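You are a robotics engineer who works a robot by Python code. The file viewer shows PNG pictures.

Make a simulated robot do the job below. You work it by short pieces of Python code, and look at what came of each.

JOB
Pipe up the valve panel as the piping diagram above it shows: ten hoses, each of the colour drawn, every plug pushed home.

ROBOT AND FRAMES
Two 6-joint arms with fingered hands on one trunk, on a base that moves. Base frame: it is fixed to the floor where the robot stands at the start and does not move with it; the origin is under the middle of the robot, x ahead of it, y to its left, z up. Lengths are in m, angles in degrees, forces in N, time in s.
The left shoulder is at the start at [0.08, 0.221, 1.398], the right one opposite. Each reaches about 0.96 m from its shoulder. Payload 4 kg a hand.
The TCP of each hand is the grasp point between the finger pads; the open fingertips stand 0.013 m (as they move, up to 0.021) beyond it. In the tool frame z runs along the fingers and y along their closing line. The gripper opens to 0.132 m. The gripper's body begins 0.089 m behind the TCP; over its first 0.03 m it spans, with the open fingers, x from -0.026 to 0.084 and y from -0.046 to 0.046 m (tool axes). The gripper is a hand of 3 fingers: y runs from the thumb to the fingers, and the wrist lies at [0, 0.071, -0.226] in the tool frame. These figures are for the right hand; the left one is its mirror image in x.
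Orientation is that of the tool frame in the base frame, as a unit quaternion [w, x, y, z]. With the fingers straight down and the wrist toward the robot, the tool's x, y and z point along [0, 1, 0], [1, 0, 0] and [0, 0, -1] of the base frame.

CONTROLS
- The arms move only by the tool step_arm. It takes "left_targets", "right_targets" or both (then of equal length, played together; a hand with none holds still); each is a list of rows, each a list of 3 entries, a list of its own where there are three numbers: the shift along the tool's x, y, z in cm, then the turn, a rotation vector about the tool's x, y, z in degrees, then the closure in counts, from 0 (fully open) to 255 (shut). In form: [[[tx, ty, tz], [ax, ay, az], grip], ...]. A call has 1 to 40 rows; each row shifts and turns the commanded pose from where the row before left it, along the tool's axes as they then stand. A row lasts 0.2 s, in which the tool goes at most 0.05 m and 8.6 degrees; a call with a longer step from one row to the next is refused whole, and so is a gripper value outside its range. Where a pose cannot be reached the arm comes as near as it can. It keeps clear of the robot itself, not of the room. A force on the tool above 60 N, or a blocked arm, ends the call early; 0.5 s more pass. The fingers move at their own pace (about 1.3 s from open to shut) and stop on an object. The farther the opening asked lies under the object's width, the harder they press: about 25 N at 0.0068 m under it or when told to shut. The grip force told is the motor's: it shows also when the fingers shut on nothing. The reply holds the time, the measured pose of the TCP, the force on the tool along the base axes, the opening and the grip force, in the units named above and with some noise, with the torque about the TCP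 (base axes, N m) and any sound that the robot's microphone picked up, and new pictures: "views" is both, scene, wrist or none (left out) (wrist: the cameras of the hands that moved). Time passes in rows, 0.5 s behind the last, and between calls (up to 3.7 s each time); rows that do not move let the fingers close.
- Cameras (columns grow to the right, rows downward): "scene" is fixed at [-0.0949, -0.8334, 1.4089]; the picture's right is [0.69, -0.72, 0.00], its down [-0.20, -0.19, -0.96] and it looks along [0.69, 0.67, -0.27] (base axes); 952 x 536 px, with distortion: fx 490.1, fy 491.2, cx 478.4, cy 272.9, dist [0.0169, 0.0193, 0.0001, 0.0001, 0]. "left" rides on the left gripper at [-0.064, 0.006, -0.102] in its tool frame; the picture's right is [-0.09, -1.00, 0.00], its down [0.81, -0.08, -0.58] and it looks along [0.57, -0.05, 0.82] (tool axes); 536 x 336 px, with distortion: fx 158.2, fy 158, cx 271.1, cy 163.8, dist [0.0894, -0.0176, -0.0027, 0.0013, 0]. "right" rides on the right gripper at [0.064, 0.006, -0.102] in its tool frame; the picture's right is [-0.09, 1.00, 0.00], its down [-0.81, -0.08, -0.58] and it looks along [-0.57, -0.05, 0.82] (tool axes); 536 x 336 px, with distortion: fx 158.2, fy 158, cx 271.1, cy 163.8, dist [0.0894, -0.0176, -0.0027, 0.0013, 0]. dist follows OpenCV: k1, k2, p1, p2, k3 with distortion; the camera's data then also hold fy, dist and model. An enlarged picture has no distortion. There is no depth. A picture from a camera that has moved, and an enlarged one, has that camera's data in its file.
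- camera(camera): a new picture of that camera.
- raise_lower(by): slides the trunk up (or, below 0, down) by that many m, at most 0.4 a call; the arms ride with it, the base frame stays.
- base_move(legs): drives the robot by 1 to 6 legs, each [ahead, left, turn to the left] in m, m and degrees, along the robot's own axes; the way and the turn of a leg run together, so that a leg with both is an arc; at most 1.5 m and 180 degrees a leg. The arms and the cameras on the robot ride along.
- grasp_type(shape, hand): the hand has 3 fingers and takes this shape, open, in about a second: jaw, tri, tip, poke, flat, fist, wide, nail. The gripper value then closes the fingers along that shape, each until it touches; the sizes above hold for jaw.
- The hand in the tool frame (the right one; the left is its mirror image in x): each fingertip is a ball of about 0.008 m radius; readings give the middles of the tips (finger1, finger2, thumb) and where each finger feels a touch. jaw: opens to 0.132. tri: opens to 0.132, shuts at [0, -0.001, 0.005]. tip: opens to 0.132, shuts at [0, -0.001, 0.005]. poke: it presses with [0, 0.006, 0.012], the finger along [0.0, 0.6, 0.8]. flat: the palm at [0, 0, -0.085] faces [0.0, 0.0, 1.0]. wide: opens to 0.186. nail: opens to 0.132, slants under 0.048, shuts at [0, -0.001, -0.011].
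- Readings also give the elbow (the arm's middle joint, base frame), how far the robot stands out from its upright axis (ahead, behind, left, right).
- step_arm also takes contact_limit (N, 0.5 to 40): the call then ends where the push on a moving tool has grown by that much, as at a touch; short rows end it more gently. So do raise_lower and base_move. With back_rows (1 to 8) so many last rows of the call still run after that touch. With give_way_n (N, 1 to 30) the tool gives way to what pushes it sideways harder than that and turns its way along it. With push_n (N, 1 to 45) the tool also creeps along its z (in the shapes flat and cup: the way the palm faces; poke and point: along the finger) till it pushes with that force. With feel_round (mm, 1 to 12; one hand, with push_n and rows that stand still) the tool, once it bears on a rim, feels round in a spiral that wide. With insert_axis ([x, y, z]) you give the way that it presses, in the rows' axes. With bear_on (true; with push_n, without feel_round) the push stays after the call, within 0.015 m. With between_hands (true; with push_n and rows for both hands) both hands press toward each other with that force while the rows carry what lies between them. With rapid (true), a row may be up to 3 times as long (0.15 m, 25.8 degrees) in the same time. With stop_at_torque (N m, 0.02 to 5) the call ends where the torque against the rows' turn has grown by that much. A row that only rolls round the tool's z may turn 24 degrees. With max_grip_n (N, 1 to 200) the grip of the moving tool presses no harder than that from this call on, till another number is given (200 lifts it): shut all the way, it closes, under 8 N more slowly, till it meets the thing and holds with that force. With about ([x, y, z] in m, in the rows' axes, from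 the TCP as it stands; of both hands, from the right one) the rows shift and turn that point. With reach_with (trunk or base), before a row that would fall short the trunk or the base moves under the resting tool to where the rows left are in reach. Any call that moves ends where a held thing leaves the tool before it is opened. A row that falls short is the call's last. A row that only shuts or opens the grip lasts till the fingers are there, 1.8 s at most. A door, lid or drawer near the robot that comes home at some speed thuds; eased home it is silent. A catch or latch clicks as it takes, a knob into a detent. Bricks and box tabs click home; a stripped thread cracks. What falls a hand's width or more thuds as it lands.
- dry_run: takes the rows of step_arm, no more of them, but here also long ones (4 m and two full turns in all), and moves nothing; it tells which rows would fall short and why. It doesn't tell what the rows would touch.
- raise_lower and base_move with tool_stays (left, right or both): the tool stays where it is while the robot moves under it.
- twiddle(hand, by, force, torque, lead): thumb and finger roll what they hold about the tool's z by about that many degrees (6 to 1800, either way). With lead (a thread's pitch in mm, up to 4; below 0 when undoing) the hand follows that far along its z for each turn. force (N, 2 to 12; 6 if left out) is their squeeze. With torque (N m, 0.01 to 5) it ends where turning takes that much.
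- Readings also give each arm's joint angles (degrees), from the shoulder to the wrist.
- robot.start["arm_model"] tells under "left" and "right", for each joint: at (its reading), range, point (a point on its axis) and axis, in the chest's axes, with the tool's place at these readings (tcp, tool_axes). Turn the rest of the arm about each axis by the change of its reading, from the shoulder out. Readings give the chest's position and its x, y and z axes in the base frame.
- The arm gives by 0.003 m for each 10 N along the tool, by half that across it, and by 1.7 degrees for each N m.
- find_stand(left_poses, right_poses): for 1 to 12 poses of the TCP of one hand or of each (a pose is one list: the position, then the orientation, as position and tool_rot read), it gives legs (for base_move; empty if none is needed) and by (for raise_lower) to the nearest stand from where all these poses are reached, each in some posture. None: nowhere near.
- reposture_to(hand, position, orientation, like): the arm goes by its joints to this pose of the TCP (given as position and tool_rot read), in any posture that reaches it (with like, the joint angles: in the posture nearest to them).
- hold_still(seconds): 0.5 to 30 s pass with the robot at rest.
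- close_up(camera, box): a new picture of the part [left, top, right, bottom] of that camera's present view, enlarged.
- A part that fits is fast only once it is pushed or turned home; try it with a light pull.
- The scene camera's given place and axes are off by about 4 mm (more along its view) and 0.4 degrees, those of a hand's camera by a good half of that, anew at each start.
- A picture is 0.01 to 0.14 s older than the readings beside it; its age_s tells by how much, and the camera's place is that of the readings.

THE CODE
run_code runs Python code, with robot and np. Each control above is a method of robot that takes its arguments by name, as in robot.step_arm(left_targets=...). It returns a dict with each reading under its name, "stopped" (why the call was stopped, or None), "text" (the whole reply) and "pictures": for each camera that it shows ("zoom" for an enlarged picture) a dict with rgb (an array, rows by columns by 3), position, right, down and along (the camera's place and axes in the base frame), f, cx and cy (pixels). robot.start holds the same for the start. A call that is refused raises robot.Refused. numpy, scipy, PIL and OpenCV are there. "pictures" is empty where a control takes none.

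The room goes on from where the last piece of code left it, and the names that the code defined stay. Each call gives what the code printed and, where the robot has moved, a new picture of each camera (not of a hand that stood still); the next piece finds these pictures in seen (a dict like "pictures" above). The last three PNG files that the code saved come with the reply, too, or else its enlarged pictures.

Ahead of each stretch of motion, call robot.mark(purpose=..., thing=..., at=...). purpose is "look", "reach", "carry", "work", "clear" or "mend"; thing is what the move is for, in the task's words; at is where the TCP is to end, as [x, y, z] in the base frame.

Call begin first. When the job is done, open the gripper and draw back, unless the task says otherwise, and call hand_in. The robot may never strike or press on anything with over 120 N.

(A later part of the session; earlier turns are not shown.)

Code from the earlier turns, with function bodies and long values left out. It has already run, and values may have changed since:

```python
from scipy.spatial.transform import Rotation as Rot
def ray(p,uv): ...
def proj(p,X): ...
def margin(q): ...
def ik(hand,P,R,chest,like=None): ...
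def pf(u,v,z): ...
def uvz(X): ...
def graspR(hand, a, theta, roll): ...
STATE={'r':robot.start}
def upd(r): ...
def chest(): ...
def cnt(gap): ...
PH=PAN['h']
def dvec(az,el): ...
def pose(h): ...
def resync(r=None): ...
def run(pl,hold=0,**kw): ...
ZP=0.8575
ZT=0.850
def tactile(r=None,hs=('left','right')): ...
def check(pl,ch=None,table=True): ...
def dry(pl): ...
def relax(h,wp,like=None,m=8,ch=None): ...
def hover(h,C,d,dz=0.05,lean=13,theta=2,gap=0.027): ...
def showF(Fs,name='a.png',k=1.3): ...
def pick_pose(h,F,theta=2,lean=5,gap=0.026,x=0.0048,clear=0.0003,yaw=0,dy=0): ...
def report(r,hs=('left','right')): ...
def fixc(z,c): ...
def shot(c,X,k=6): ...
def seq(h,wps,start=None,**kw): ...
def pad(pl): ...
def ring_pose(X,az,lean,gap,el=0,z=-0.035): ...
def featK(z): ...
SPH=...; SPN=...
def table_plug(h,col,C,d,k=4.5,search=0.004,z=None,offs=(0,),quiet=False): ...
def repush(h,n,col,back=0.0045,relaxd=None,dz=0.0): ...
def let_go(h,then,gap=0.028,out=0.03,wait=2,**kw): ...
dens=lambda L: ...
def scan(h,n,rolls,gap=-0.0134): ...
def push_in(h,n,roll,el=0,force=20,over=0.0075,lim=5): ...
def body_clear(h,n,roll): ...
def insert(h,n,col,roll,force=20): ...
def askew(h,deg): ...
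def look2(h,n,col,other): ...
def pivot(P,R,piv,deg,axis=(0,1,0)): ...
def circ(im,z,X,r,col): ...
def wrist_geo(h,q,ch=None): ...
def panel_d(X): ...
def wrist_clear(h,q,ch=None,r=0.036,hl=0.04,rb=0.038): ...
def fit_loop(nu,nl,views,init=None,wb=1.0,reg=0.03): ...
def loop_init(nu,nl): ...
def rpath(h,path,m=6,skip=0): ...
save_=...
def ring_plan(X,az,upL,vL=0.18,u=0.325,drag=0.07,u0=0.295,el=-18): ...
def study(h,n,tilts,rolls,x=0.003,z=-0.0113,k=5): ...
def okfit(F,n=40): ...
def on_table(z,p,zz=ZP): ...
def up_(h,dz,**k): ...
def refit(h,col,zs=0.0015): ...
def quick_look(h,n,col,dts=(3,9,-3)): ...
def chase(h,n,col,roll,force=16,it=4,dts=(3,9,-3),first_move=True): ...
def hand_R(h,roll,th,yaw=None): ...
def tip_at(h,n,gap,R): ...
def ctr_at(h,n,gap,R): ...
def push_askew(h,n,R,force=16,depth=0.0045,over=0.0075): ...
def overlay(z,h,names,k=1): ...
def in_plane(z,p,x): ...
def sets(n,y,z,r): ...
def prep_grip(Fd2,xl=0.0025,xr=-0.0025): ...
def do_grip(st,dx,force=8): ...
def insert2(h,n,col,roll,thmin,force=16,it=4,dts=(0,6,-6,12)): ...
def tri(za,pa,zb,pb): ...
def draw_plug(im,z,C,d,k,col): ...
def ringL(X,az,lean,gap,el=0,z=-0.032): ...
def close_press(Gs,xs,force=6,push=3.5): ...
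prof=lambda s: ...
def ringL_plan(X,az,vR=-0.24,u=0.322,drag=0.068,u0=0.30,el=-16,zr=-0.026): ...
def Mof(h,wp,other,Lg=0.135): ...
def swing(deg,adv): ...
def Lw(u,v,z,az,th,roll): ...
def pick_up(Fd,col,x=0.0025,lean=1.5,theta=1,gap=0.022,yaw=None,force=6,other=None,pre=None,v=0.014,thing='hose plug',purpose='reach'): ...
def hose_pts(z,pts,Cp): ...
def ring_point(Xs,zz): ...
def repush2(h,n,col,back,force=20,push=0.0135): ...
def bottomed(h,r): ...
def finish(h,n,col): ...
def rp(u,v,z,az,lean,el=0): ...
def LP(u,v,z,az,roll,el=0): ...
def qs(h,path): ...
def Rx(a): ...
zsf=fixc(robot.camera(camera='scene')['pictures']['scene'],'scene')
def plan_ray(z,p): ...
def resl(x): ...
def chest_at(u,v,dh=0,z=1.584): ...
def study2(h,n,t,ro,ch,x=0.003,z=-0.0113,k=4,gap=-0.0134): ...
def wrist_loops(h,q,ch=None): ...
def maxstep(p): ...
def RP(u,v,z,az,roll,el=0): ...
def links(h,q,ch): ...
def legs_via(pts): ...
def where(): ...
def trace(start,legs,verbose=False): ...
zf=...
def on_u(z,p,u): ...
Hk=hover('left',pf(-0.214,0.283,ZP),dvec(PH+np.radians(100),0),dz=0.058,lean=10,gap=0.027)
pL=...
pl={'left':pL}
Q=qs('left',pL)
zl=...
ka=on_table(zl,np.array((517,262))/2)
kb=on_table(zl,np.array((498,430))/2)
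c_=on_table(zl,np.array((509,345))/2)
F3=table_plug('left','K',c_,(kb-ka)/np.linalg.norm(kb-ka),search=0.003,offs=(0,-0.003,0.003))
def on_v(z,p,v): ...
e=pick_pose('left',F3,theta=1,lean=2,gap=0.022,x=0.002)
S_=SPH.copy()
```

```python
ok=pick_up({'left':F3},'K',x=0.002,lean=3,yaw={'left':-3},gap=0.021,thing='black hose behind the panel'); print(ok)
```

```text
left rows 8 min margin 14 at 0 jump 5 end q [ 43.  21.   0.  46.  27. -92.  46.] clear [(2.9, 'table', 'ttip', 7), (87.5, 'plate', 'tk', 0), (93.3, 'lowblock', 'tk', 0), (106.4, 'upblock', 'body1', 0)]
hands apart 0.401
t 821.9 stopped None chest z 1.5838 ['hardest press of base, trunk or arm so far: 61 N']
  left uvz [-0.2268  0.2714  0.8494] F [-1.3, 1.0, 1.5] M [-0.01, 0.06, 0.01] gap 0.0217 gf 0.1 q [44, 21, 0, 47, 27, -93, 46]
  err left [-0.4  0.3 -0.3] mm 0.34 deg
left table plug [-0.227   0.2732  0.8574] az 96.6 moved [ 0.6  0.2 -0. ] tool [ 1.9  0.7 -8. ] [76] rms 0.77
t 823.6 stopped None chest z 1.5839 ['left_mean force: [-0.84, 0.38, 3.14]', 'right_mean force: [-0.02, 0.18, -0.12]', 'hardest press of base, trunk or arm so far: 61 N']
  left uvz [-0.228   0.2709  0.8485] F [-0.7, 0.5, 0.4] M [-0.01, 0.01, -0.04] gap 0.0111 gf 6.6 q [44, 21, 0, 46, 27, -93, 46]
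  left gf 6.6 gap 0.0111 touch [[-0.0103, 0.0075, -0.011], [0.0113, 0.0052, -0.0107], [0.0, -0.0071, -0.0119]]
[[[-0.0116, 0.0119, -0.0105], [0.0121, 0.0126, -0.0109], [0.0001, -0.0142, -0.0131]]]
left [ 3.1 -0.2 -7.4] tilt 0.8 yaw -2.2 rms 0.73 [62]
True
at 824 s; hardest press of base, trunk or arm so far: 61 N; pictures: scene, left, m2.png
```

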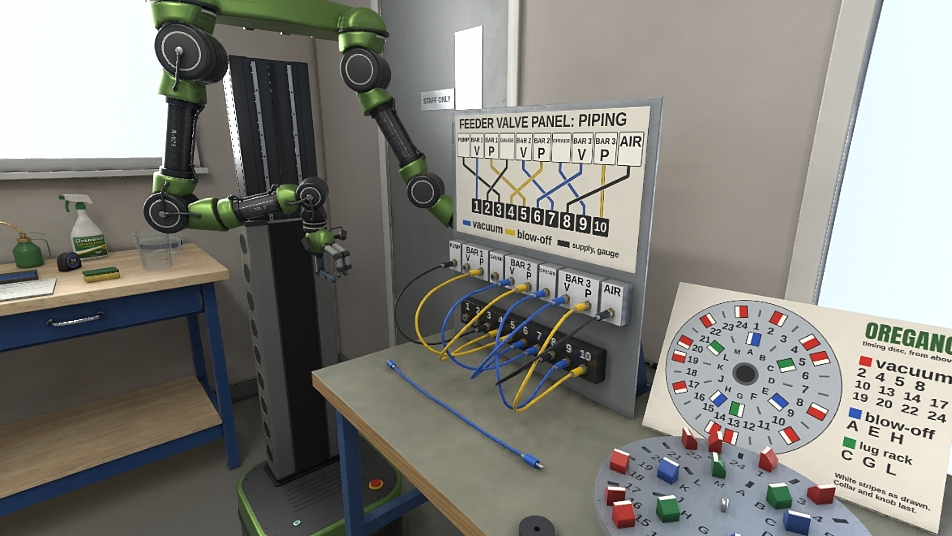

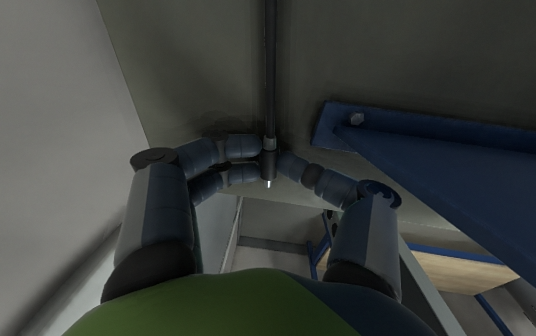

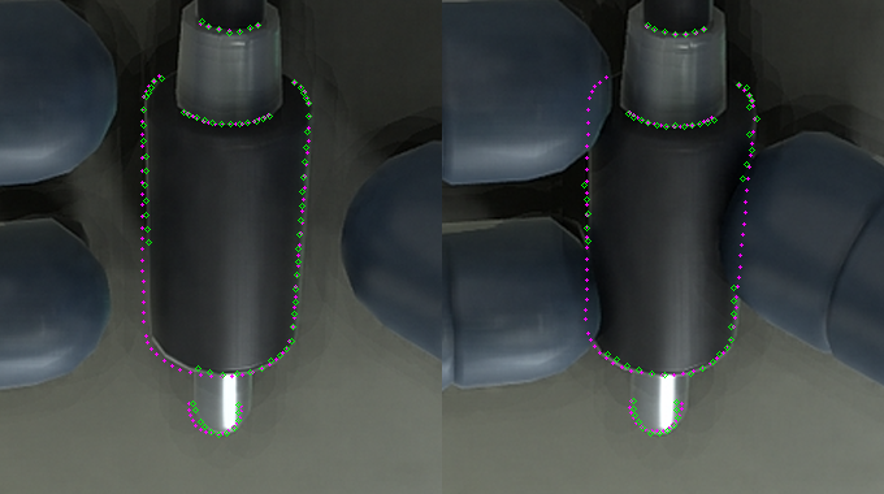

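```python
wl=[LP(-0.224,0.295,0.866,99,3,3),LP(-0.205,0.35,0.88,122,2,7),LP(-0.16,0.395,0.885,160,0,8)]
pL=rpath('left',seq('left',wl,v=0.022,w=8,ramp=1),m=3); pl={'left':pL}; check(pl)
Q=qs('left',pL); print([links('left',q_,chest())[2].tolist() for q_ in Q[::2]])
if dry(pl):
    robot.mark(purpose='carry',thing='black hose from behind the panel to the front',at=pf(0.33,0.27,0.885).round(3).tolist())
    r=run(pl); tactile(hs=['left'])
    if not r['stopped'] and r['left_finger_gap']>0.008:
        (bu,bv),bh=where(); LG=legs_via([(bu+0.215,bv,-90),(bu+0.29,bv-0.065,-90),(bu+0.40,bv-0.075,-90),(bu+0.49,bv-0.125,-90)]); print(LG,trace((bu,bv,bh),LG))
        r=upd(robot.base_move(legs=LG)); resync(); report(r); tactile(hs=['left']); print(where())
        zs=shot('scene',pf(0.15,0.27,0.9),3); save_(zs,'m1.png',1.3)
```

```text
left rows 10 min margin 17 at 3 jump 7 end q [ 57.  -9.   0.  87.  42. -80.  96.] clear [(1.7, 'table', 'ttip', 0), (91.8, 'plate', 'tk', 10), (112.9, 'lowblock', 'tk', 0), (136.2, 'upblock', 'fore', 0)]
hands apart 0.349
[[-0.288, 0.272, 1.078], [-0.286, 0.293, 1.089], [-0.28, 0.341, 1.097], [-0.267, 0.385, 1.1], [-0.244, 0.425, 1.1], [-0.221, 0.448, 1.1]]
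t 826.1 stopped None chest z 1.5831 ['hardest press of base, trunk or arm so far: 61 N']
  left uvz [-0.1602  0.3943  0.8783] F [0.1, 0.4, -0.2] M [-0.01, -0.02, -0.02] gap 0.0108 gf 6.0 q [58, -10, 0, 88, 42, -81, 96]
  err left [-1.6  0.   1.2] mm 0.42 deg
  left gf 6.0 gap 0.0108 touch [[-0.0089, 0.0074, -0.0112], [0.0115, 0.0056, -0.0112], [-0.0006, -0.0064, -0.0117]]
[[0.0007, -0.215, 0.36], [0.065, -0.075, 0.0], [0.01, -0.11, 0.0], [0.05, -0.09, 0.0]] [(np.float64(0.47), np.float64(0.695), -90, np.float64(0.121)), (np.float64(0.545), np.float64(0.63), -90, np.float64(0.057)), (np.float64(0.655), np.float64(0.62), -90, np.float64(0.055)), (np.float64(0.745), np.float64(0.57), -90, np.float64(0.081))]
t 831.0 stopped None chest z 1.5836 ['hardest press of base, trunk or arm so far: 61 N']
  left uvz [0.3257 0.2722 0.8774] F [-0.1, -0.3, -0.5] M [-0.02, 0.04, 0.04] gap 0.0108 gf 6.2 q [58, -10, 0, 88, 42, -80, 96]
  right uvz [0.7321 0.3039 1.0347] F [0.9, 0.0, -0.8] M [0.0, 0.01, -0.02] gap 0.0287 gf 0.0 q [-57, -21, 0, 125, 8, -106, 44]
  left gf 6.2 gap 0.0108 touch [[-0.0102, 0.0077, -0.0114], [0.0108, 0.0062, -0.0112], [-0.0009, -0.0067, -0.0123]]
(array([0.7442, 0.5694]), np.float64(-89.9))
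at 833 s; hardest press of base, trunk or arm so far: 61 N; pictures: scene, right, left, m1.png
```

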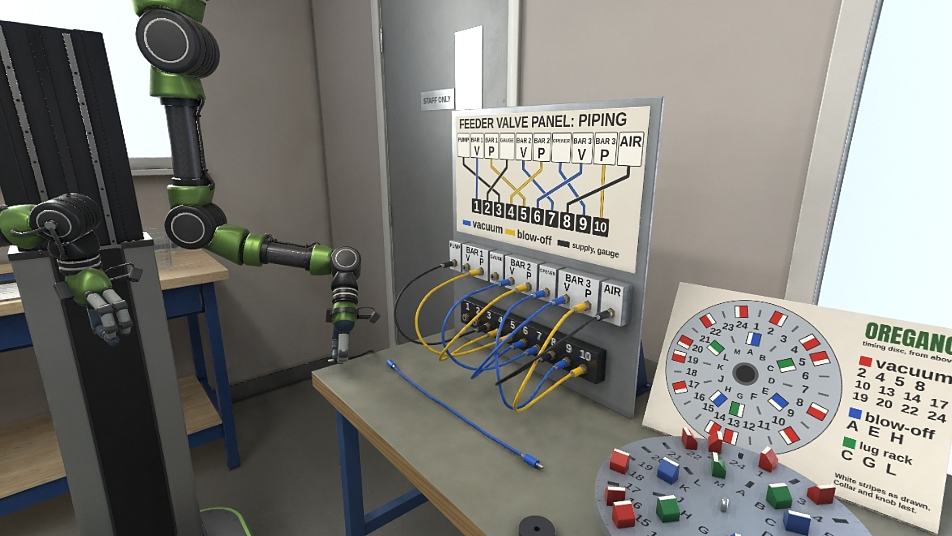

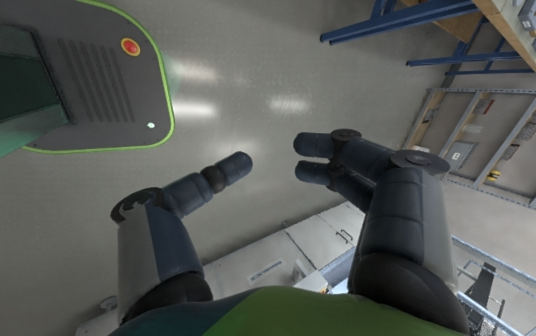

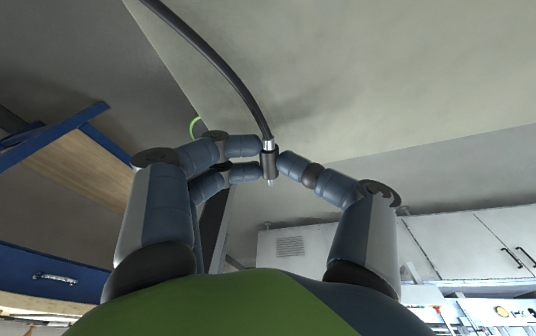

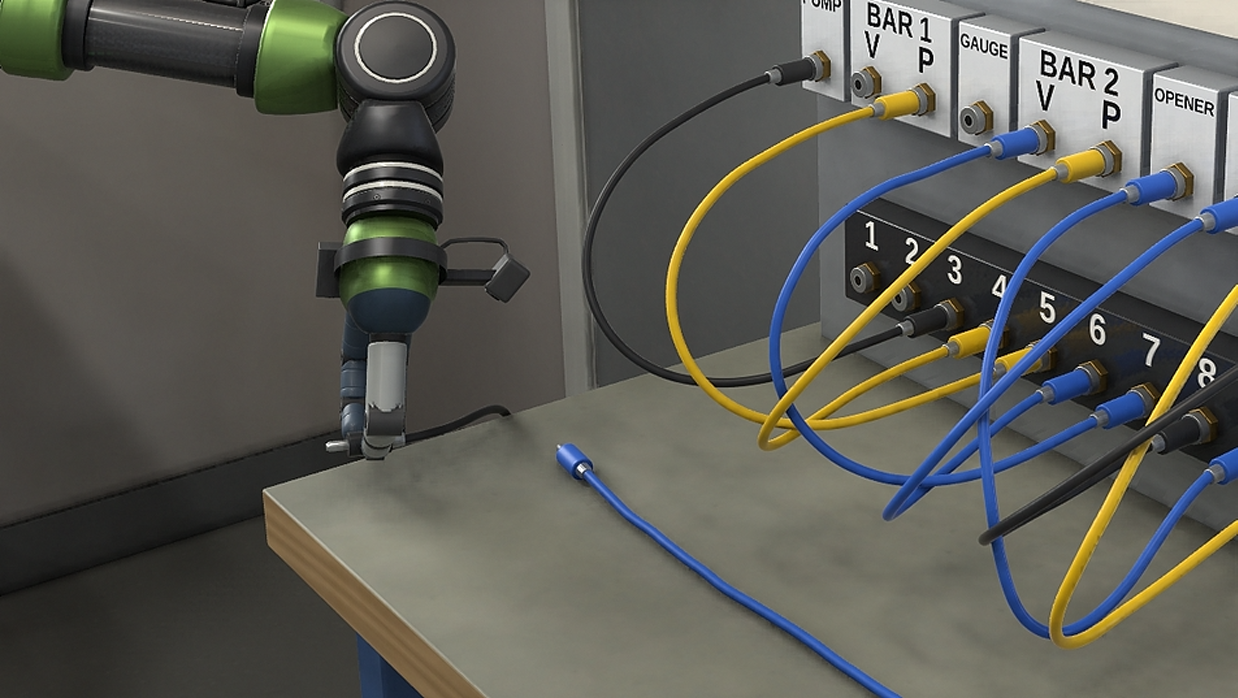

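```python
wl=[LP(0.325,0.262,0.905,180,-2,12),LP(0.322,0.245,0.93,200,-6,14)]
pL=rpath('left',seq('left',wl,v=0.015,w=8,ramp=1),m=3); pl={'left':pL}; check(pl)
if dry(pl):
    robot.mark(purpose='mend',thing='black hose, up over the table edge onto the front strip',at=pf(0.32,-0.235,0.93).round(3).tolist())
    r=run(pl); tactile(hs=['left'])
    if not r['stopped'] and r['left_finger_gap']>0.008:
        (bu,bv),bh=where(); LG=legs_via([(bu-0.002,bv-0.475,-90)]); print(LG,trace((bu,bv,bh),LG))
        r=upd(robot.base_move(legs=LG)); resync(); report(r); tactile(hs=['left']); print(where())
        zs=shot('scene',pf(0.3,0.03,0.88),2.2); save_(zs,'m1.png',1.3)
```

```text
left rows 7 min margin 35 at 0 jump 6 end q [ 57. -17.   0.  99.  45. -58. 130.] clear [(28.3, 'table', 'rtip', 0), (35.0, 'loopPUMP', 'cam', 3), (106.6, 'loopB1P', 'tk', 7), (179.2, 'loopB2P', 'tk', 7)]
hands apart 0.313
t 839.5 stopped None chest z 1.5843 ['heard: thud, thud', 'hardest press of base, trunk or arm so far: 61 N']
  left uvz [0.3212 0.2449 0.9224] F [0.2, 1.1, 1.0] M [0.01, 0.01, 0.03] gap 0.0 gf 6.3 q [59, -17, 0, 99, 45, -59, 129]
  err left [-0.4  0.2  0.3] mm 0.31 deg
  left gf 6.3 gap 0.0 touch None
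at 840 s; hardest press of base, trunk or arm so far: 61 N; pictures: scene, left
```

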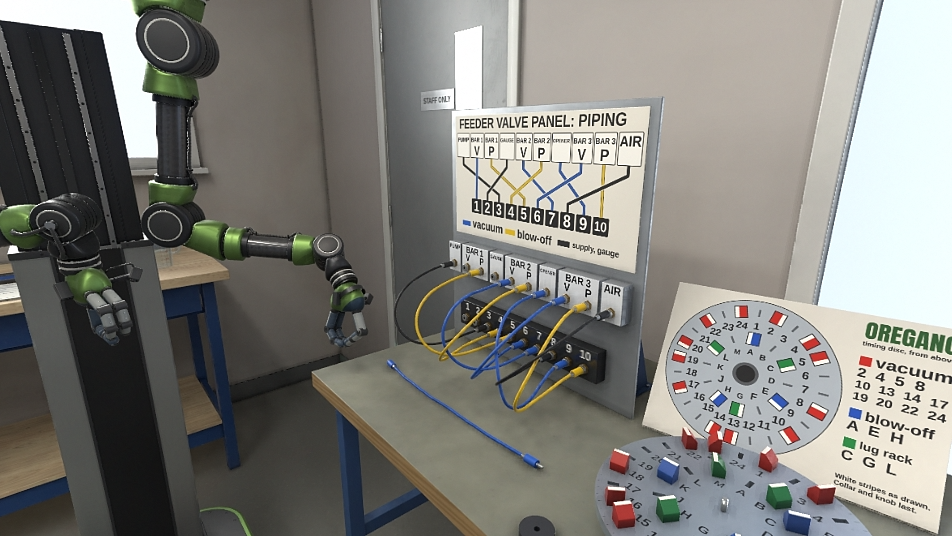

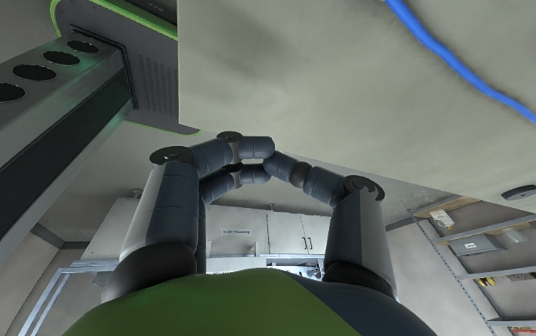

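```python
zs=shot('scene',pf(0.2,0.5,0.0),2.5); save_(zs,'m1.png',1.3)
zf=fixc(robot.camera(camera='left')['pictures']['left'],'left'); save_(zf,'m2.png',2)
zf2=fixc(robot.camera(camera='right')['pictures']['right'],'right'); save_(zf2,'m3.png',2)
print(proj(zsf,pf(0.2,0.4,0.0)),proj(zsf,pf(0.0,0.8,0.0)))
print(robot.start['text'])
print({k:v for k,v in robot.start['arm_model'].items() if k not in('left','right')})
```

```text
[378.8452 587.3927] [375.4541 491.8553]
clock: 0.0
left_position: [0.7286, 0.2209, 0.813]
left_tool_rot: [0.174, 0.685, 0.685, 0.174]
left_contact_force: [-1.4, -0.3, -0.4]
left_moment: [0.02, 0.03, 0.0]
left_finger_gap: 0.132
left_grasp_force: 0.1
left_shape: jaw
left_fingertips: [[-0.0111, 0.0734, 0.0053], [0.0122, 0.0739, 0.0047], [-0.0003, -0.0755, 0.0032]]
left_joint angles: [0.0, 38.8, 0.0, 43.9, 0.0, -93.9, 0.0]
left_elbow: [0.3447, 0.2203, 1.1276]
right_position: [0.2701, -0.2077, 1.4874]
right_tool_rot: [-0.001, 0.707, 0.707, 0.0]
right_contact_force: [-0.1, 0.0, -0.3]
right_moment: [-0.02, 0.0, -0.02]
right_finger_gap: 0.132
right_grasp_force: 0.1
right_shape: jaw
right_fingertips: [[0.0121, 0.0741, 0.0044], [-0.0126, 0.0735, 0.0057], [0.0003, -0.0751, 0.0028]]
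right_joint angles: [-3.0, 83.3, 0.0, 123.7, -2.1, 113.2, 1.5]
right_elbow: [0.4564, -0.202, 1.3922]
trunk travel left (down, up): [-0.65, 0.19]
robot x, y, heading: [0.0016, 0.0022, 0.0]
stands out: [0.807, 0.29, 0.293, 0.296]
chest position: [0.004, 0.0006, 1.3979]
chest axes: [[1.0, 0.0, -0.0034], [0.0, 1.0, -0.0001], [0.0034, 0.0001, 1.0]]
{}
at 840 s; hardest press of base, trunk or arm so far: 61 N; pictures: m1.png, m2.png, m3.png
```

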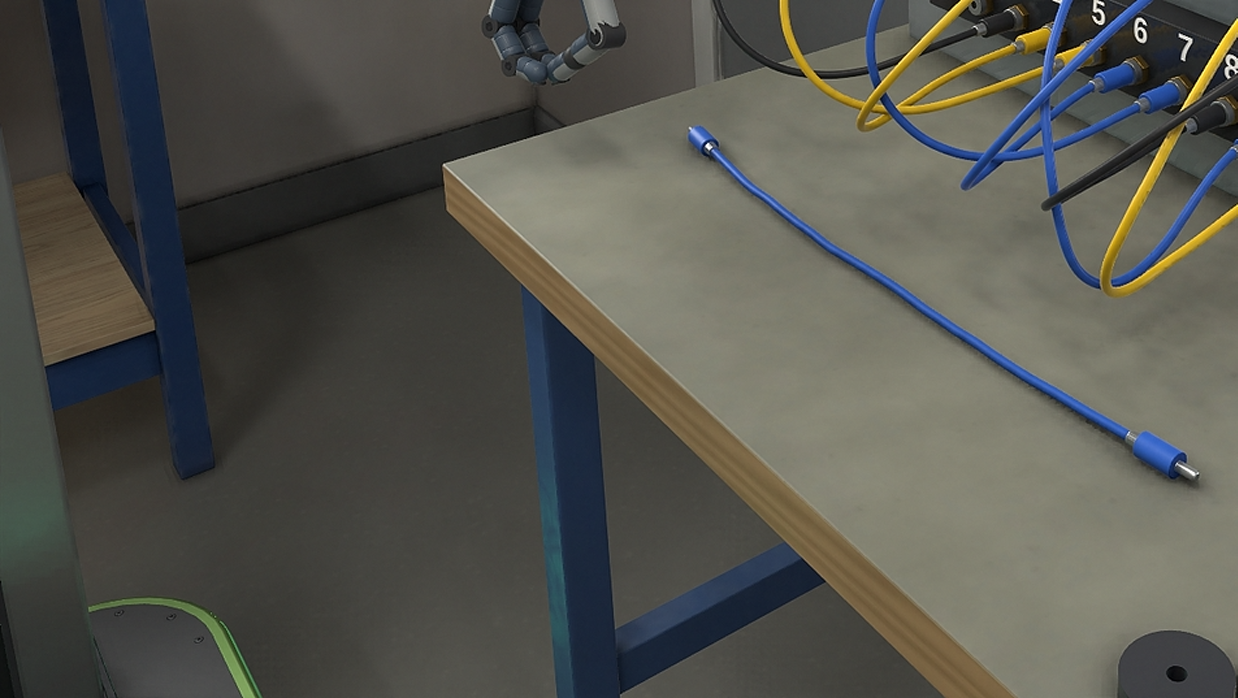

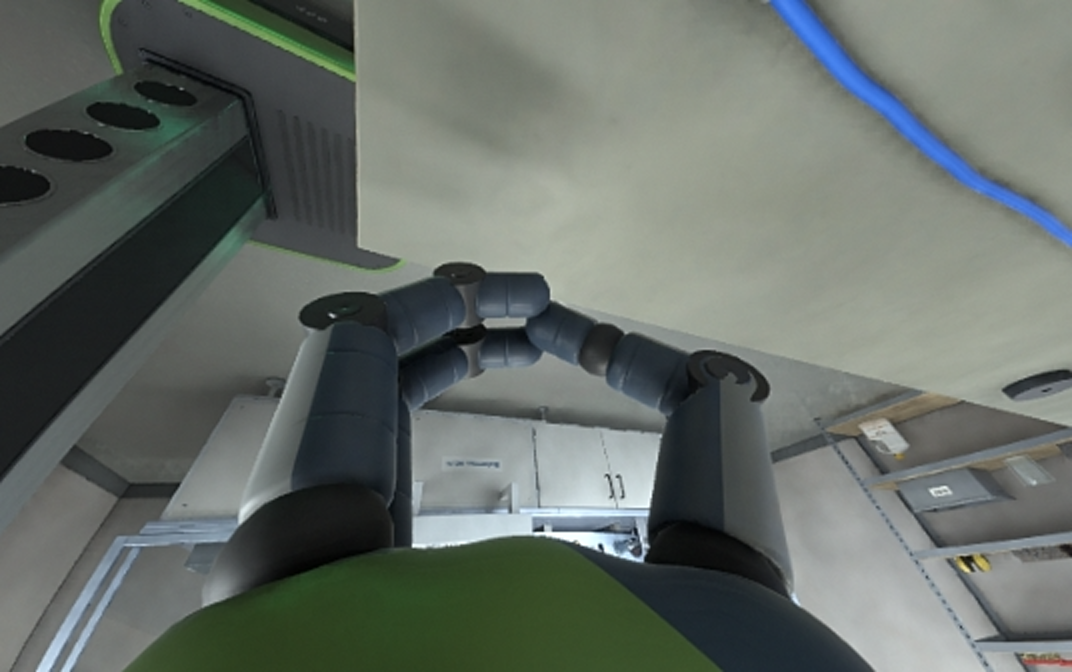

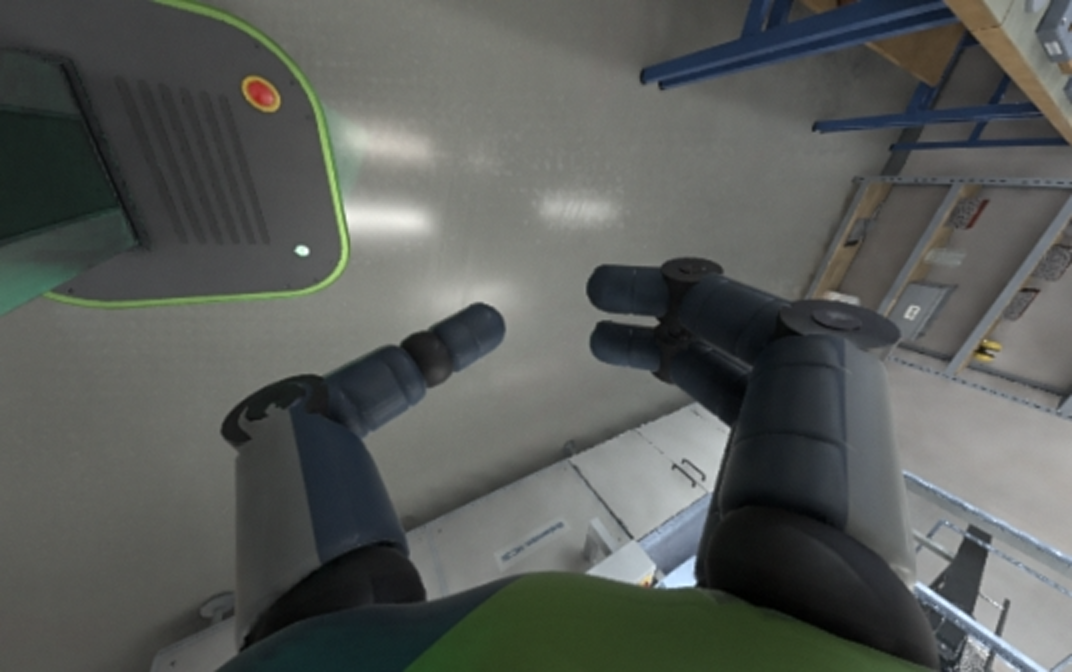

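```python
def LT(u,v,z,az,el,lean,gap=0.03): return (pf(u,v,z),graspR('left',dvec(PH+np.radians(az),np.radians(el)),0,lean),cnt(gap))
wl=[LT(0.29,0.36,0.93,180,0,-2,0.02),LT(0.19,0.46,0.92,150,-22,2)]
pL=rpath('left',seq('left',wl,v=0.028,w=8),m=3); pl={'left':pL}; check(pl)
if dry(pl):
    robot.mark(purpose='look',thing='fallen black hose',at=wl[-1][0].round(3).tolist())
    r=run(pl)
    zf=fixc(robot.camera(camera='left')['pictures']['left'],'left'); save_(zf,'m1.png',2.4)
```

```text
left rows 12 min margin 5 at 12 jump 12 end q [102. -12.   0.  95.  41. -96.  40.] clear [(52.6, 'loopPUMP', 'cam', 0), (70.4, 'table', 'rtip', 0), (107.1, 'loopB1P', 'tk', 0), (179.5, 'loopB2P', 'tk', 0)]
hands apart 0.313
t 842.4 stopped None chest z 1.5843 ['hardest press of base, trunk or arm so far: 61 N']
  left uvz [0.1908 0.4602 0.9191] F [0.4, 0.1, 0.2] M [-0.02, 0.0, -0.03] gap 0.0284 gf 0.1 q [103, -12, 0, 95, 41, -97, 39]
  err left [-0.8  0.3 -0.9] mm 0.12 deg
at 842 s; hardest press of base, trunk or arm so far: 61 N; pictures: scene, left, m1.png
```

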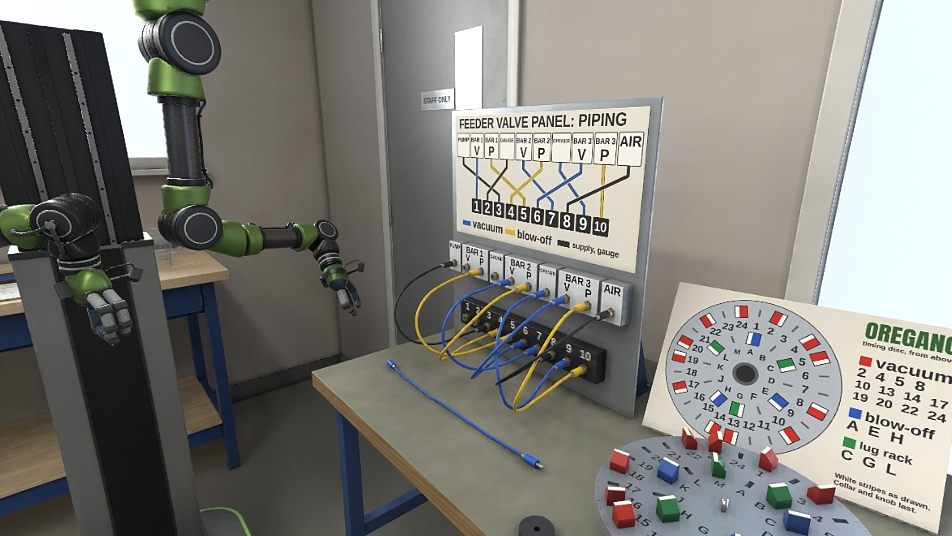

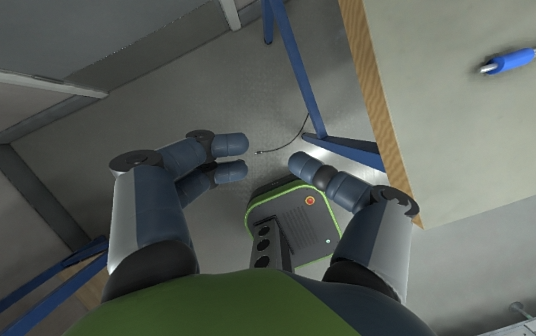

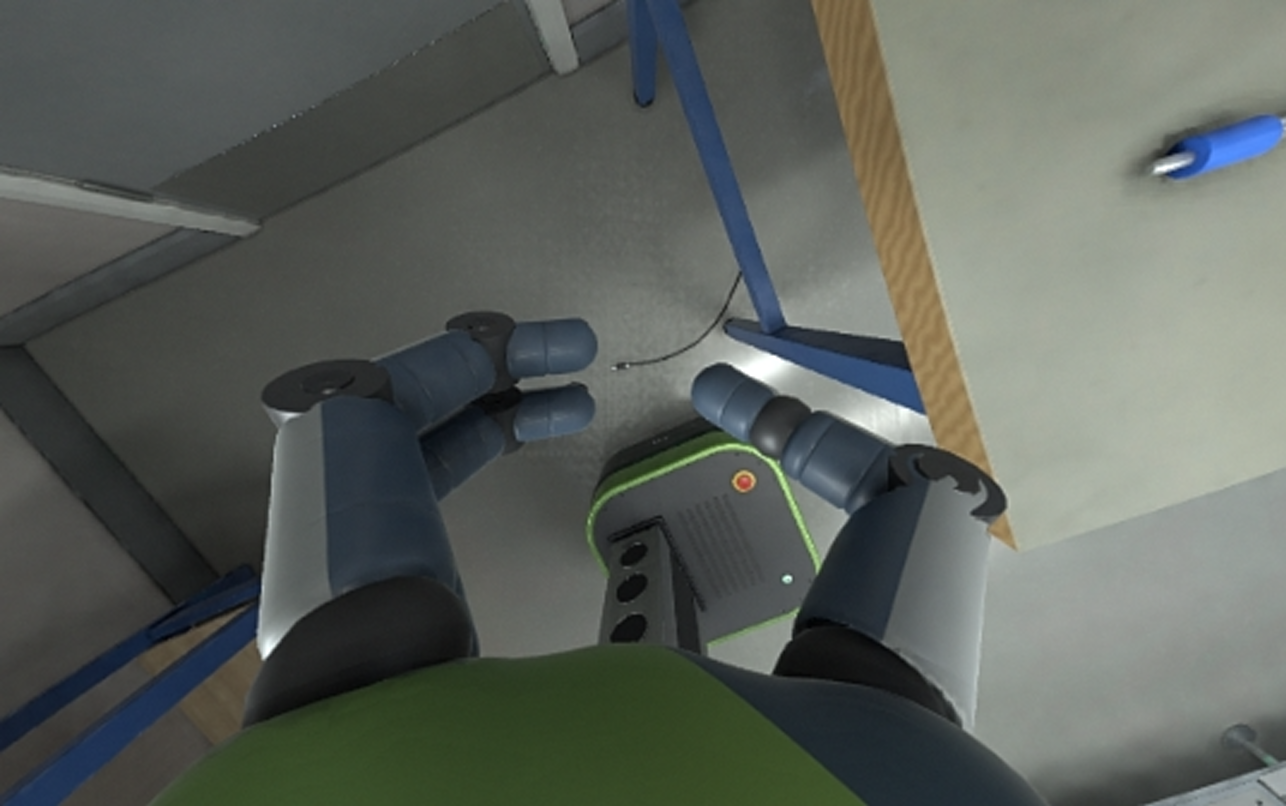

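```python
Xf=on_table(zf,np.array((690,330))/2.4,0.005); print(uvz(Xf))
zl=shot('left',Xf,4.5); save_(zl,'m1.png',2.2)
zl2=shot('left',on_table(zf,np.array((622,367))/2.4,0.0075),6); save_(zl2,'m2.png',2)
```

```text
[0.2792 0.3796 0.005 ]
at 842 s; hardest press of base, trunk or arm so far: 61 N; pictures: m1.png, m2.png
```

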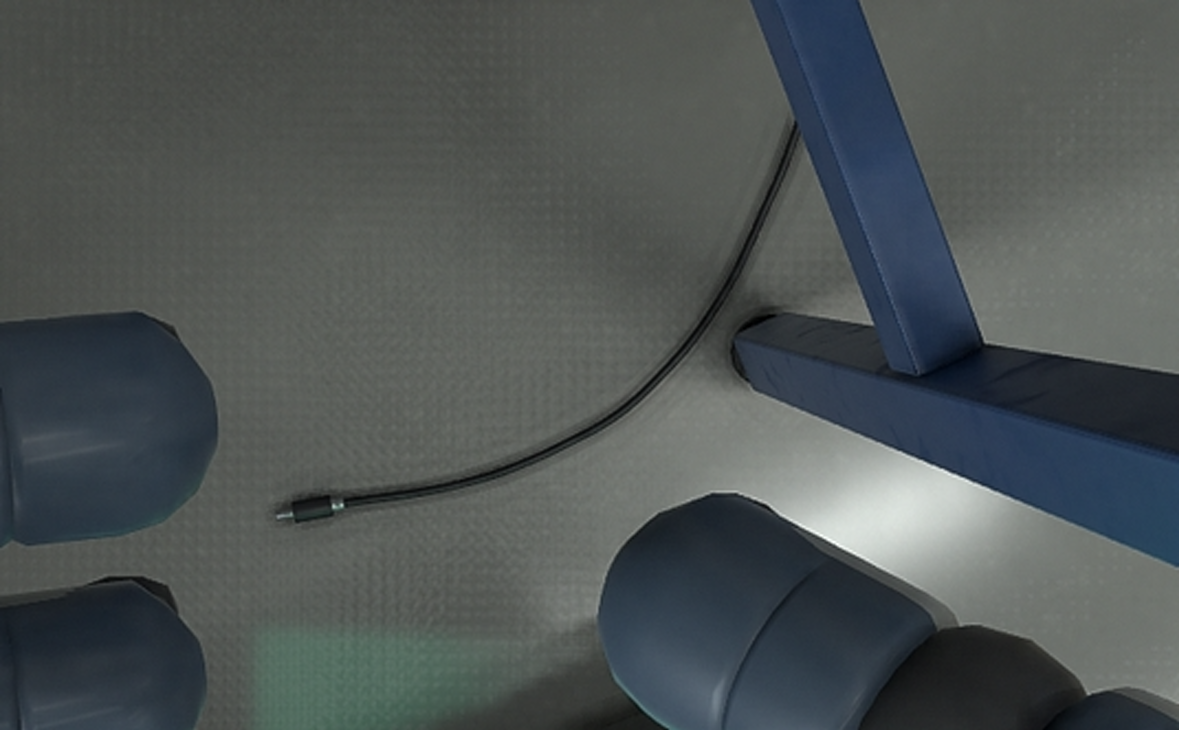

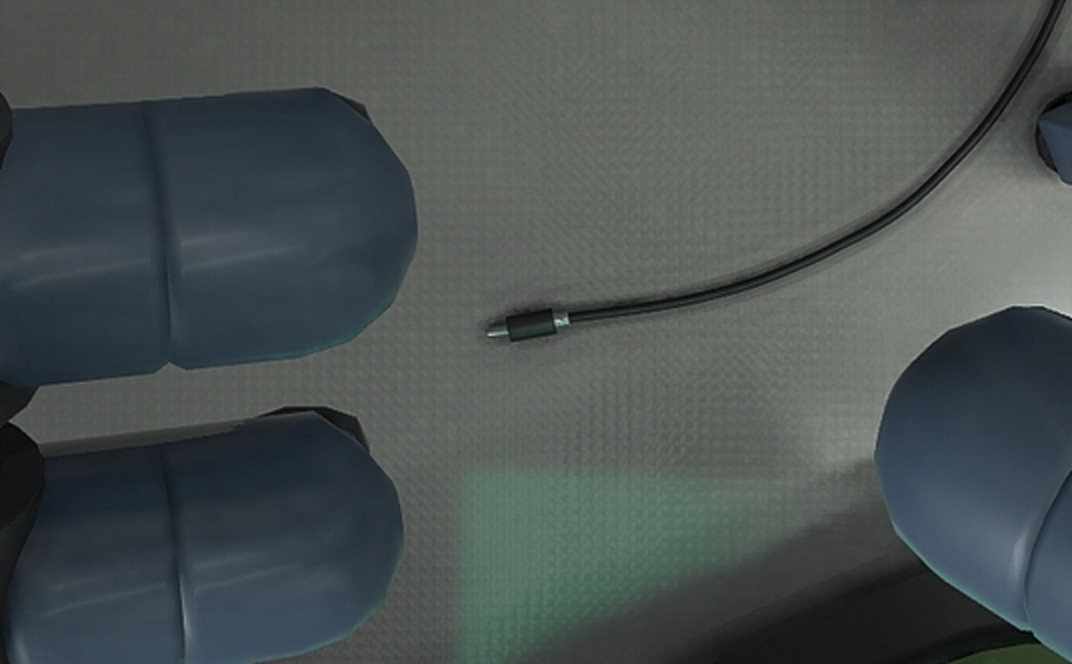

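```python
print('plug',[uvz(on_table(zl,np.array(p)/2.2,0.0075)).round(3) for p in[(277,517),(312,509),(344,503)]])
hp=[uvz(on_table(zl,np.array(p)/2.2,0.003)).round(3) for p in[(344,503),(450,486),(540,456),(620,411),(690,343),(740,265),(775,187),(797,125)]]; print(hp, np.linalg.norm(np.diff(hp,axis=0),axis=1).sum())
print('leg foot',[uvz(on_table(zl,np.array(p)/2.2,0.0)).round(3) for p in[(731,347),(748,380),(775,315)]])
print('rail',[on_v(zl,np.array(p)/2.2,0.283).round(3) for p in[(890,368),(918,375),(752,2),(775,2)]])
print('base side',[uvz(on_table(zf,np.array(p)/2.4,zz)).round(3) for p,zz in[((612,462),0.03),((700,420),0.03),((620,484),0.25),((720,445),0.25)]])
print(STATE['r']['text'])
```

```text
plug [array([0.287, 0.614, 0.008]), array([0.291, 0.591, 0.008]), array([0.296, 0.569, 0.008])]
[array([0.297, 0.57 , 0.003]), array([0.316, 0.5  , 0.003]), array([0.322, 0.437, 0.003]), array([0.317, 0.377, 0.003]), array([0.295, 0.318, 0.003]), array([0.262, 0.27 , 0.003]), array([0.226, 0.231, 0.003]), array([0.196, 0.204, 0.003])] 0.4106797931089537
leg foot [array([0.309, 0.294, 0.   ]), array([0.333, 0.292, 0.   ]), array([0.301, 0.26 , 0.   ])]
rail [array([0.303, 0.283, 0.336]), array([0.303, 0.283, 0.377]), array([0.134, 0.283, 0.339]), array([0.14 , 0.283, 0.374])]
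base side [array([0.528, 0.729, 0.03 ]), array([0.516, 0.452, 0.03 ]), array([0.506, 0.675, 0.25 ]), array([0.513, 0.434, 0.25 ])]
clock: 842.4
left_position: [0.5979, 0.3369, 0.9193]
left_tool_rot: [0.186, 0.3, 0.934, -0.043]
left_contact_force: [0.4, 0.1, 0.2]
left_moment: [-0.02, 0.0, -0.03]
left_finger_gap: 0.0284
left_grasp_force: 0.1
left_shape: nail
left_fingertips: [[-0.0126, 0.0223, -0.0109], [0.0116, 0.0227, -0.0101], [-0.0003, -0.0245, -0.0112]]
left_joint angles: [103.3, -11.6, 0.0, 94.8, 41.0, -96.9, 39.2]
left_elbow: [0.2359, 0.4015, 1.2107]
right_position: [0.0421, 0.2391, 1.035]
right_tool_rot: [0.275, 0.958, 0.06, 0.051]
right_contact_force: [0.5, 1.0, -0.6]
right_moment: [0.0, -0.03, 0.01]
right_finger_gap: 0.0287
right_grasp_force: 0.0
right_shape: nail
right_fingertips: [[0.0119, 0.022, -0.0111], [-0.0117, 0.0234, -0.0106], [0.0007, -0.0228, -0.0116]]
right_joint angles: [-57.0, -21.3, 0.0, 124.8, 8.3, -106.5, 44.5]
right_elbow: [-0.2475, 0.5103, 1.2241]
left joints allow a turn about the tool's z of: [220.0, -110.0]
trunk travel left (down, up): [-0.836, 0.004]
robot x, y, heading: [0.059, 0.504, -96.0]
stands out: [0.309, 0.29, 0.592, 0.382]
chest position: [0.0599, 0.5045, 1.5843]
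chest axes: [[-0.1069, -0.9943, -0.0004], [0.9943, -0.1069, -0.0006], [0.0005, -0.0005, 1.0]]
hardest press of base, trunk or arm so far: 61 N
at 842 s; hardest press of base, trunk or arm so far: 61 N; pictures: none, as the robot has not moved
```

```python
Cf=pf(0.291,0.591,0.0075); df=dvec(PH+np.radians(78.5),0)
ZT_,ZP_=ZT,ZP
ZT,ZP=0.0,0.0075
ePk=pick_pose('left',dict(C=Cf,d=df),theta=1,lean=3,gap=0.022,x=0.002)
ZT,ZP=ZT_,ZP_
for u,v in[(0.70,0.60),(0.71,0.56)]:
    ch=chest_at(u,v,0,0.752); print(u,v)
    for h,nm,e in[('left','pick',ePk),('left','up',(pf(0.27,0.80,0.128),graspR('left',dvec(PH+np.radians(88),np.radians(24)),0,25))),('right','wait',ring_pose(pf(0.31,0.44,0.25),-85,24,0.055,el=-12)),('right','ring',ring_pose(pf(0.285,0.63,0.045),-92,20,0.055,el=-18,z=-0.024))]:
        q=ik(h,e[0],e[1],ch,np.array([-20,10,0,50,0,-100,0.])); print('  ',nm,None if q is None else (q.round(0),round(margin(q)),links(h,q,ch)[1:]))
LG=legs_via([(0.705,0.585,0)]); print(LG,trace((*where()[0],where()[1]),LG))
print(robot.find_stand(left_poses=[np.r_[ePk[0],np.roll(Rot.from_matrix(ePk[1]).as_quat(),1)].tolist()])['text'])
```

```text
0.7 0.6
   pick (array([-32.,  23.,   0.,  40.,  11., -98.,  19.]), 17, [array([0.476, 0.724, 0.421]), array([0.234, 0.573, 0.229])])
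   up (array([ -19.,   -6.,    0.,   97.,  -19., -112.,   17.]), 3, [array([0.628, 0.819, 0.375]), array([0.304, 0.706, 0.343])])
   wait (array([  -4.,  -10.,    0.,  118.,   14., -124.,    3.]), -9, [array([0.655, 0.376, 0.376]), array([0.319, 0.397, 0.449])])
   ring (array([-29.,   5.,   0.,  69.,  25., -83.,  23.]), 32, [array([0.568, 0.411, 0.382]), array([0.29 , 0.564, 0.249])])
0.71 0.56
   pick (array([ -27.,   20.,    0.,   44.,    9., -100.,   15.]), 15, [array([0.493, 0.705, 0.412]), array([0.234, 0.573, 0.229])])
   up (array([ -12.,   -6.,    0.,   97.,  -21., -110.,   10.]), 5, [array([0.639, 0.779, 0.375]), array([0.304, 0.706, 0.343])])
   wait (array([ -11.,   -7.,    0.,  116.,   16., -123.,   11.]), -8, [array([0.65 , 0.335, 0.375]), array([0.319, 0.397, 0.449])])
   ring (array([-33.,  10.,   0.,  62.,  26., -80.,  26.]), 35, [array([0.553, 0.393, 0.389]), array([0.29 , 0.564, 0.249])])
[[0.0188, 0.0432, 89.86]] [(np.float64(0.705), np.float64(0.585), 0, np.float64(0.096))]
legs: [[-0.075, 0.075, 0.0]]
by: -0.8
at 842 s; hardest press of base, trunk or arm so far: 61 N; pictures: scene
```

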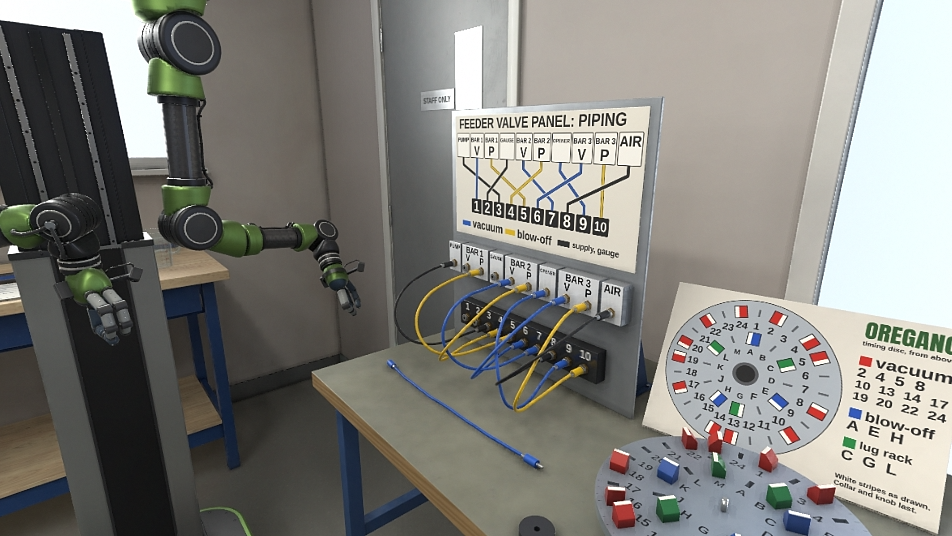

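```python
robot.mark(purpose='mend',thing='fallen black hose',at=ePk[0].round(3).tolist())
r=upd(robot.base_move(legs=legs_via([(0.705,0.60,0)]))); resync(); report(r); print(where())
DZ=0.832
wL=hover('left',Cf+[0,0,DZ],df,dz=0.075,lean=10,gap=0.027); wR=relax('right',ring_pose(pf(0.295,0.455,0.235+DZ),-88,34,0.055,el=0),m=5)
P,R=pose('left'); mid=(pf(0.33,0.92,0.915),graspR('left',dvec(PH+np.radians(150),0),0,8),cnt(0.027))
pL=rpath('left',seq('left',[relax('left',mid,m=6),wL],v=0.036,w=8),m=3); pr=rpath('right',seq('right',[wR],v=0.02),m=3)
pl=pad({'left':pL,'right':pr}); check(pl); print(maxstep(pL),links('right',qs('right',pr)[-1],chest()),links('left',qs('left',pL)[-1],chest()))
print(dry(pl))
```

```text
t 846.5 stopped None chest z 1.5845 ['hardest press of base, trunk or arm so far: 61 N']
  left uvz [0.588  1.1514 0.9204] F [0.4, 0.7, 0.0] M [-0.01, 0.0, 0.0] gap 0.0284 gf 0.0 q [103, -12, 0, 95, 41, -97, 39]
  right uvz [0.4381 0.6078 1.0349] F [-0.6, -0.2, 0.2] M [-0.02, 0.01, -0.01] gap 0.0287 gf 0.0 q [-57, -21, 0, 125, 8, -106, 44]
(array([0.7046, 0.6005]), np.float64(-0.7))
left rows 23 min margin 3 at 17 jump 8 end q [ -34.   10.    0.   74.   11. -112.   25.] clear [(242.9, 'table', 'cam', 23), (283.2, 'loopPUMP', 'cam', 23), (339.7, 'pPUMP', 'wrist', 23), (348.4, 'upblock', 'wrist', 23)]
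right rows 23 min margin 5 at 12 jump 4 end q [ -15.  -13.    0.  118.    1. -110.   13.] clear [(202.0, 'loopPUMP', 'fdj', 14), (221.6, 'table', 'tk', 14), (277.0, 'pPUMP', 'fk', 14), (302.4, 'loopB1P', 'fdj', 14)]
hands apart 0.015
(np.float64(7.905464522853368), np.float64(0.03557501919398082)) [array([0.632, 0.38 , 1.585]), array([0.678, 0.368, 1.211]), array([0.348, 0.452, 1.263])] [array([0.626, 0.822, 1.584]), array([0.542, 0.764, 1.221]), array([0.264, 0.574, 1.149])]
True
at 846 s; hardest press of base, trunk or arm so far: 61 N; pictures: scene, right, left
```

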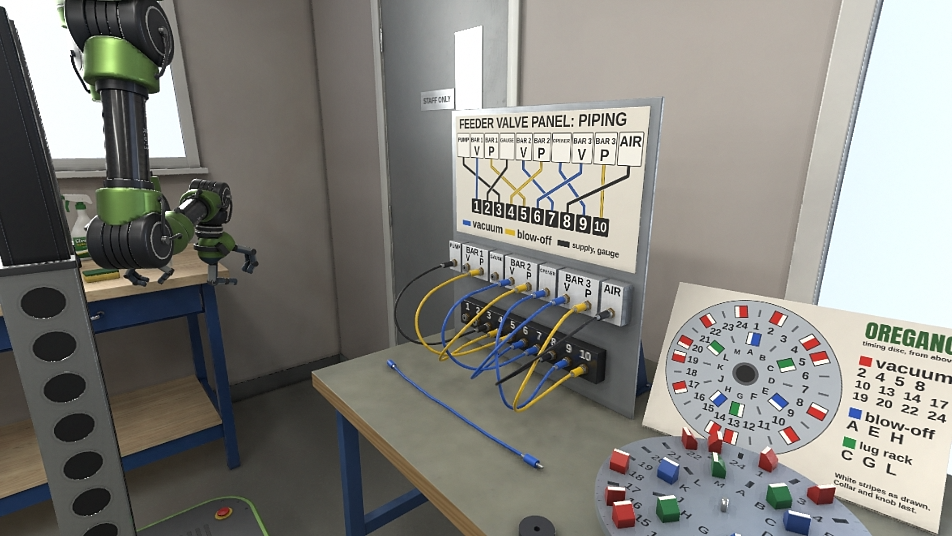

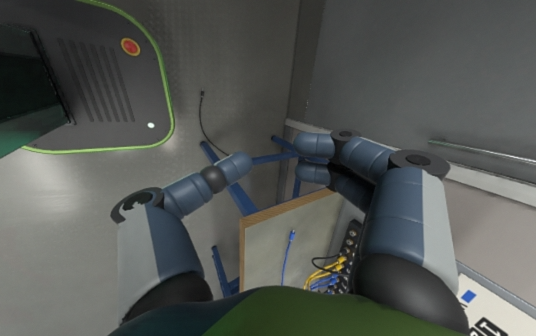

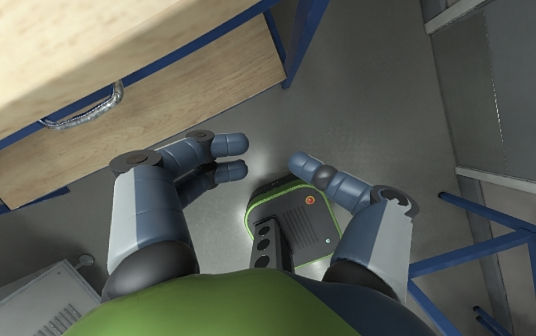

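```python
wR=relax('right',ring_pose(pf(0.297,0.442,0.235+DZ),-88,34,0.055,el=0),m=5); pr=rpath('right',seq('right',[wR],v=0.02),m=3)
pl=pad({'left':pL,'right':pr}); check(pl)
if dry(pl):
    robot.mark(purpose='mend',thing='fallen black hose',at=(wL[0]-[0,0,DZ]).round(3).tolist())
    r=run(pl); print(r['stands out'])
    for by in(-0.4,-0.4,None):
        if by is None: by=max(-0.032,STATE['r']['trunk travel left (down, up)'][0]+0.002)
        r=upd(robot.raise_lower(by=by)); resync(); report(r)
        if r['stopped'] or 'leant' in r['text']: break
    zl=shot('left',Cf,2.5); save_(zl,'m1.png',2)
```

```text
left rows 23 min margin 3 at 17 jump 8 end q [ -34.   10.    0.   74.   11. -112.   25.] clear [(242.9, 'table', 'cam', 23), (283.2, 'loopPUMP', 'cam', 23), (339.7, 'pPUMP', 'wrist', 23), (348.4, 'upblock', 'wrist', 23)]
right rows 23 min margin 5 at 12 jump 4 end q [ -13.  -14.    0.  119.    1. -110.   10.] clear [(192.0, 'loopPUMP', 'fdj', 14), (214.5, 'table', 'tk', 14), (270.3, 'pPUMP', 'fk', 14), (290.8, 'loopB1P', 'fdj', 14)]
hands apart 0.024
t 852.3 stopped None chest z 1.5832 ['hardest press of base, trunk or arm so far: 61 N']
  left uvz [0.2912 0.5881 0.914 ] F [-0.4, -0.3, 0.3] M [0.02, -0.02, -0.02] gap 0.0269 gf 0.0 q [-34, 9, 0, 76, 11, -112, 26]
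  right uvz [0.2771 0.4422 1.0383] F [-0.5, -0.4, -0.5] M [0.0, -0.02, 0.01] gap 0.0545 gf 0.2 q [-13, -15, 0, 120, 1, -110, 11]
  err left [ 0.7  1.  -0.5] mm 0.36 deg
  err right [ 0.3 -0.5  0.3] mm 0.11 deg
[0.508, 0.29, 0.319, 0.308]
t 857.8 stopped None chest z 1.183 ['hardest press of base, trunk or arm so far: 61 N']
  left uvz [0.2909 0.5892 0.5136] F [0.1, -0.4, 0.1] M [-0.02, -0.02, 0.01] gap 0.0269 gf 0.0 q [-34, 9, 0, 76, 11, -112, 26]
  right uvz [0.2779 0.442  0.6384] F [0.9, 0.6, -0.1] M [-0.01, 0.01, 0.0] gap 0.0545 gf 0.0 q [-13, -15, 0, 120, 1, -110, 11]
t 863.2 stopped None chest z 0.7861 ['hardest press of base, trunk or arm so far: 61 N']
  left uvz [0.2918 0.5886 0.1134] F [-0.2, 0.3, -0.1] M [0.01, -0.02, 0.03] gap 0.0269 gf 0.1 q [-34, 9, 0, 75, 11, -112, 26]
  right uvz [0.2786 0.4424 0.2391] F [-0.3, -0.6, -0.6] M [-0.02, -0.01, 0.02] gap 0.0545 gf 0.0 q [-13, -14, 0, 119, 1, -109, 11]
t 864.3 stopped None chest z 0.7534 ['hardest press of base, trunk or arm so far: 61 N']
  left uvz [0.293  0.5887 0.0826] F [1.2, 0.6, -0.3] M [-0.01, 0.01, -0.06] gap 0.0269 gf 0.0 q [-34, 9, 0, 75, 11, -112, 26]
  right uvz [0.2782 0.4424 0.2067] F [-1.0, -0.1, 0.2] M [-0.02, 0.01, -0.01] gap 0.0545 gf 0.0 q [-13, -15, 0, 120, 1, -109, 11]
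at 864 s; hardest press of base, trunk or arm so far: 61 N; pictures: scene, right, left, m1.png
```

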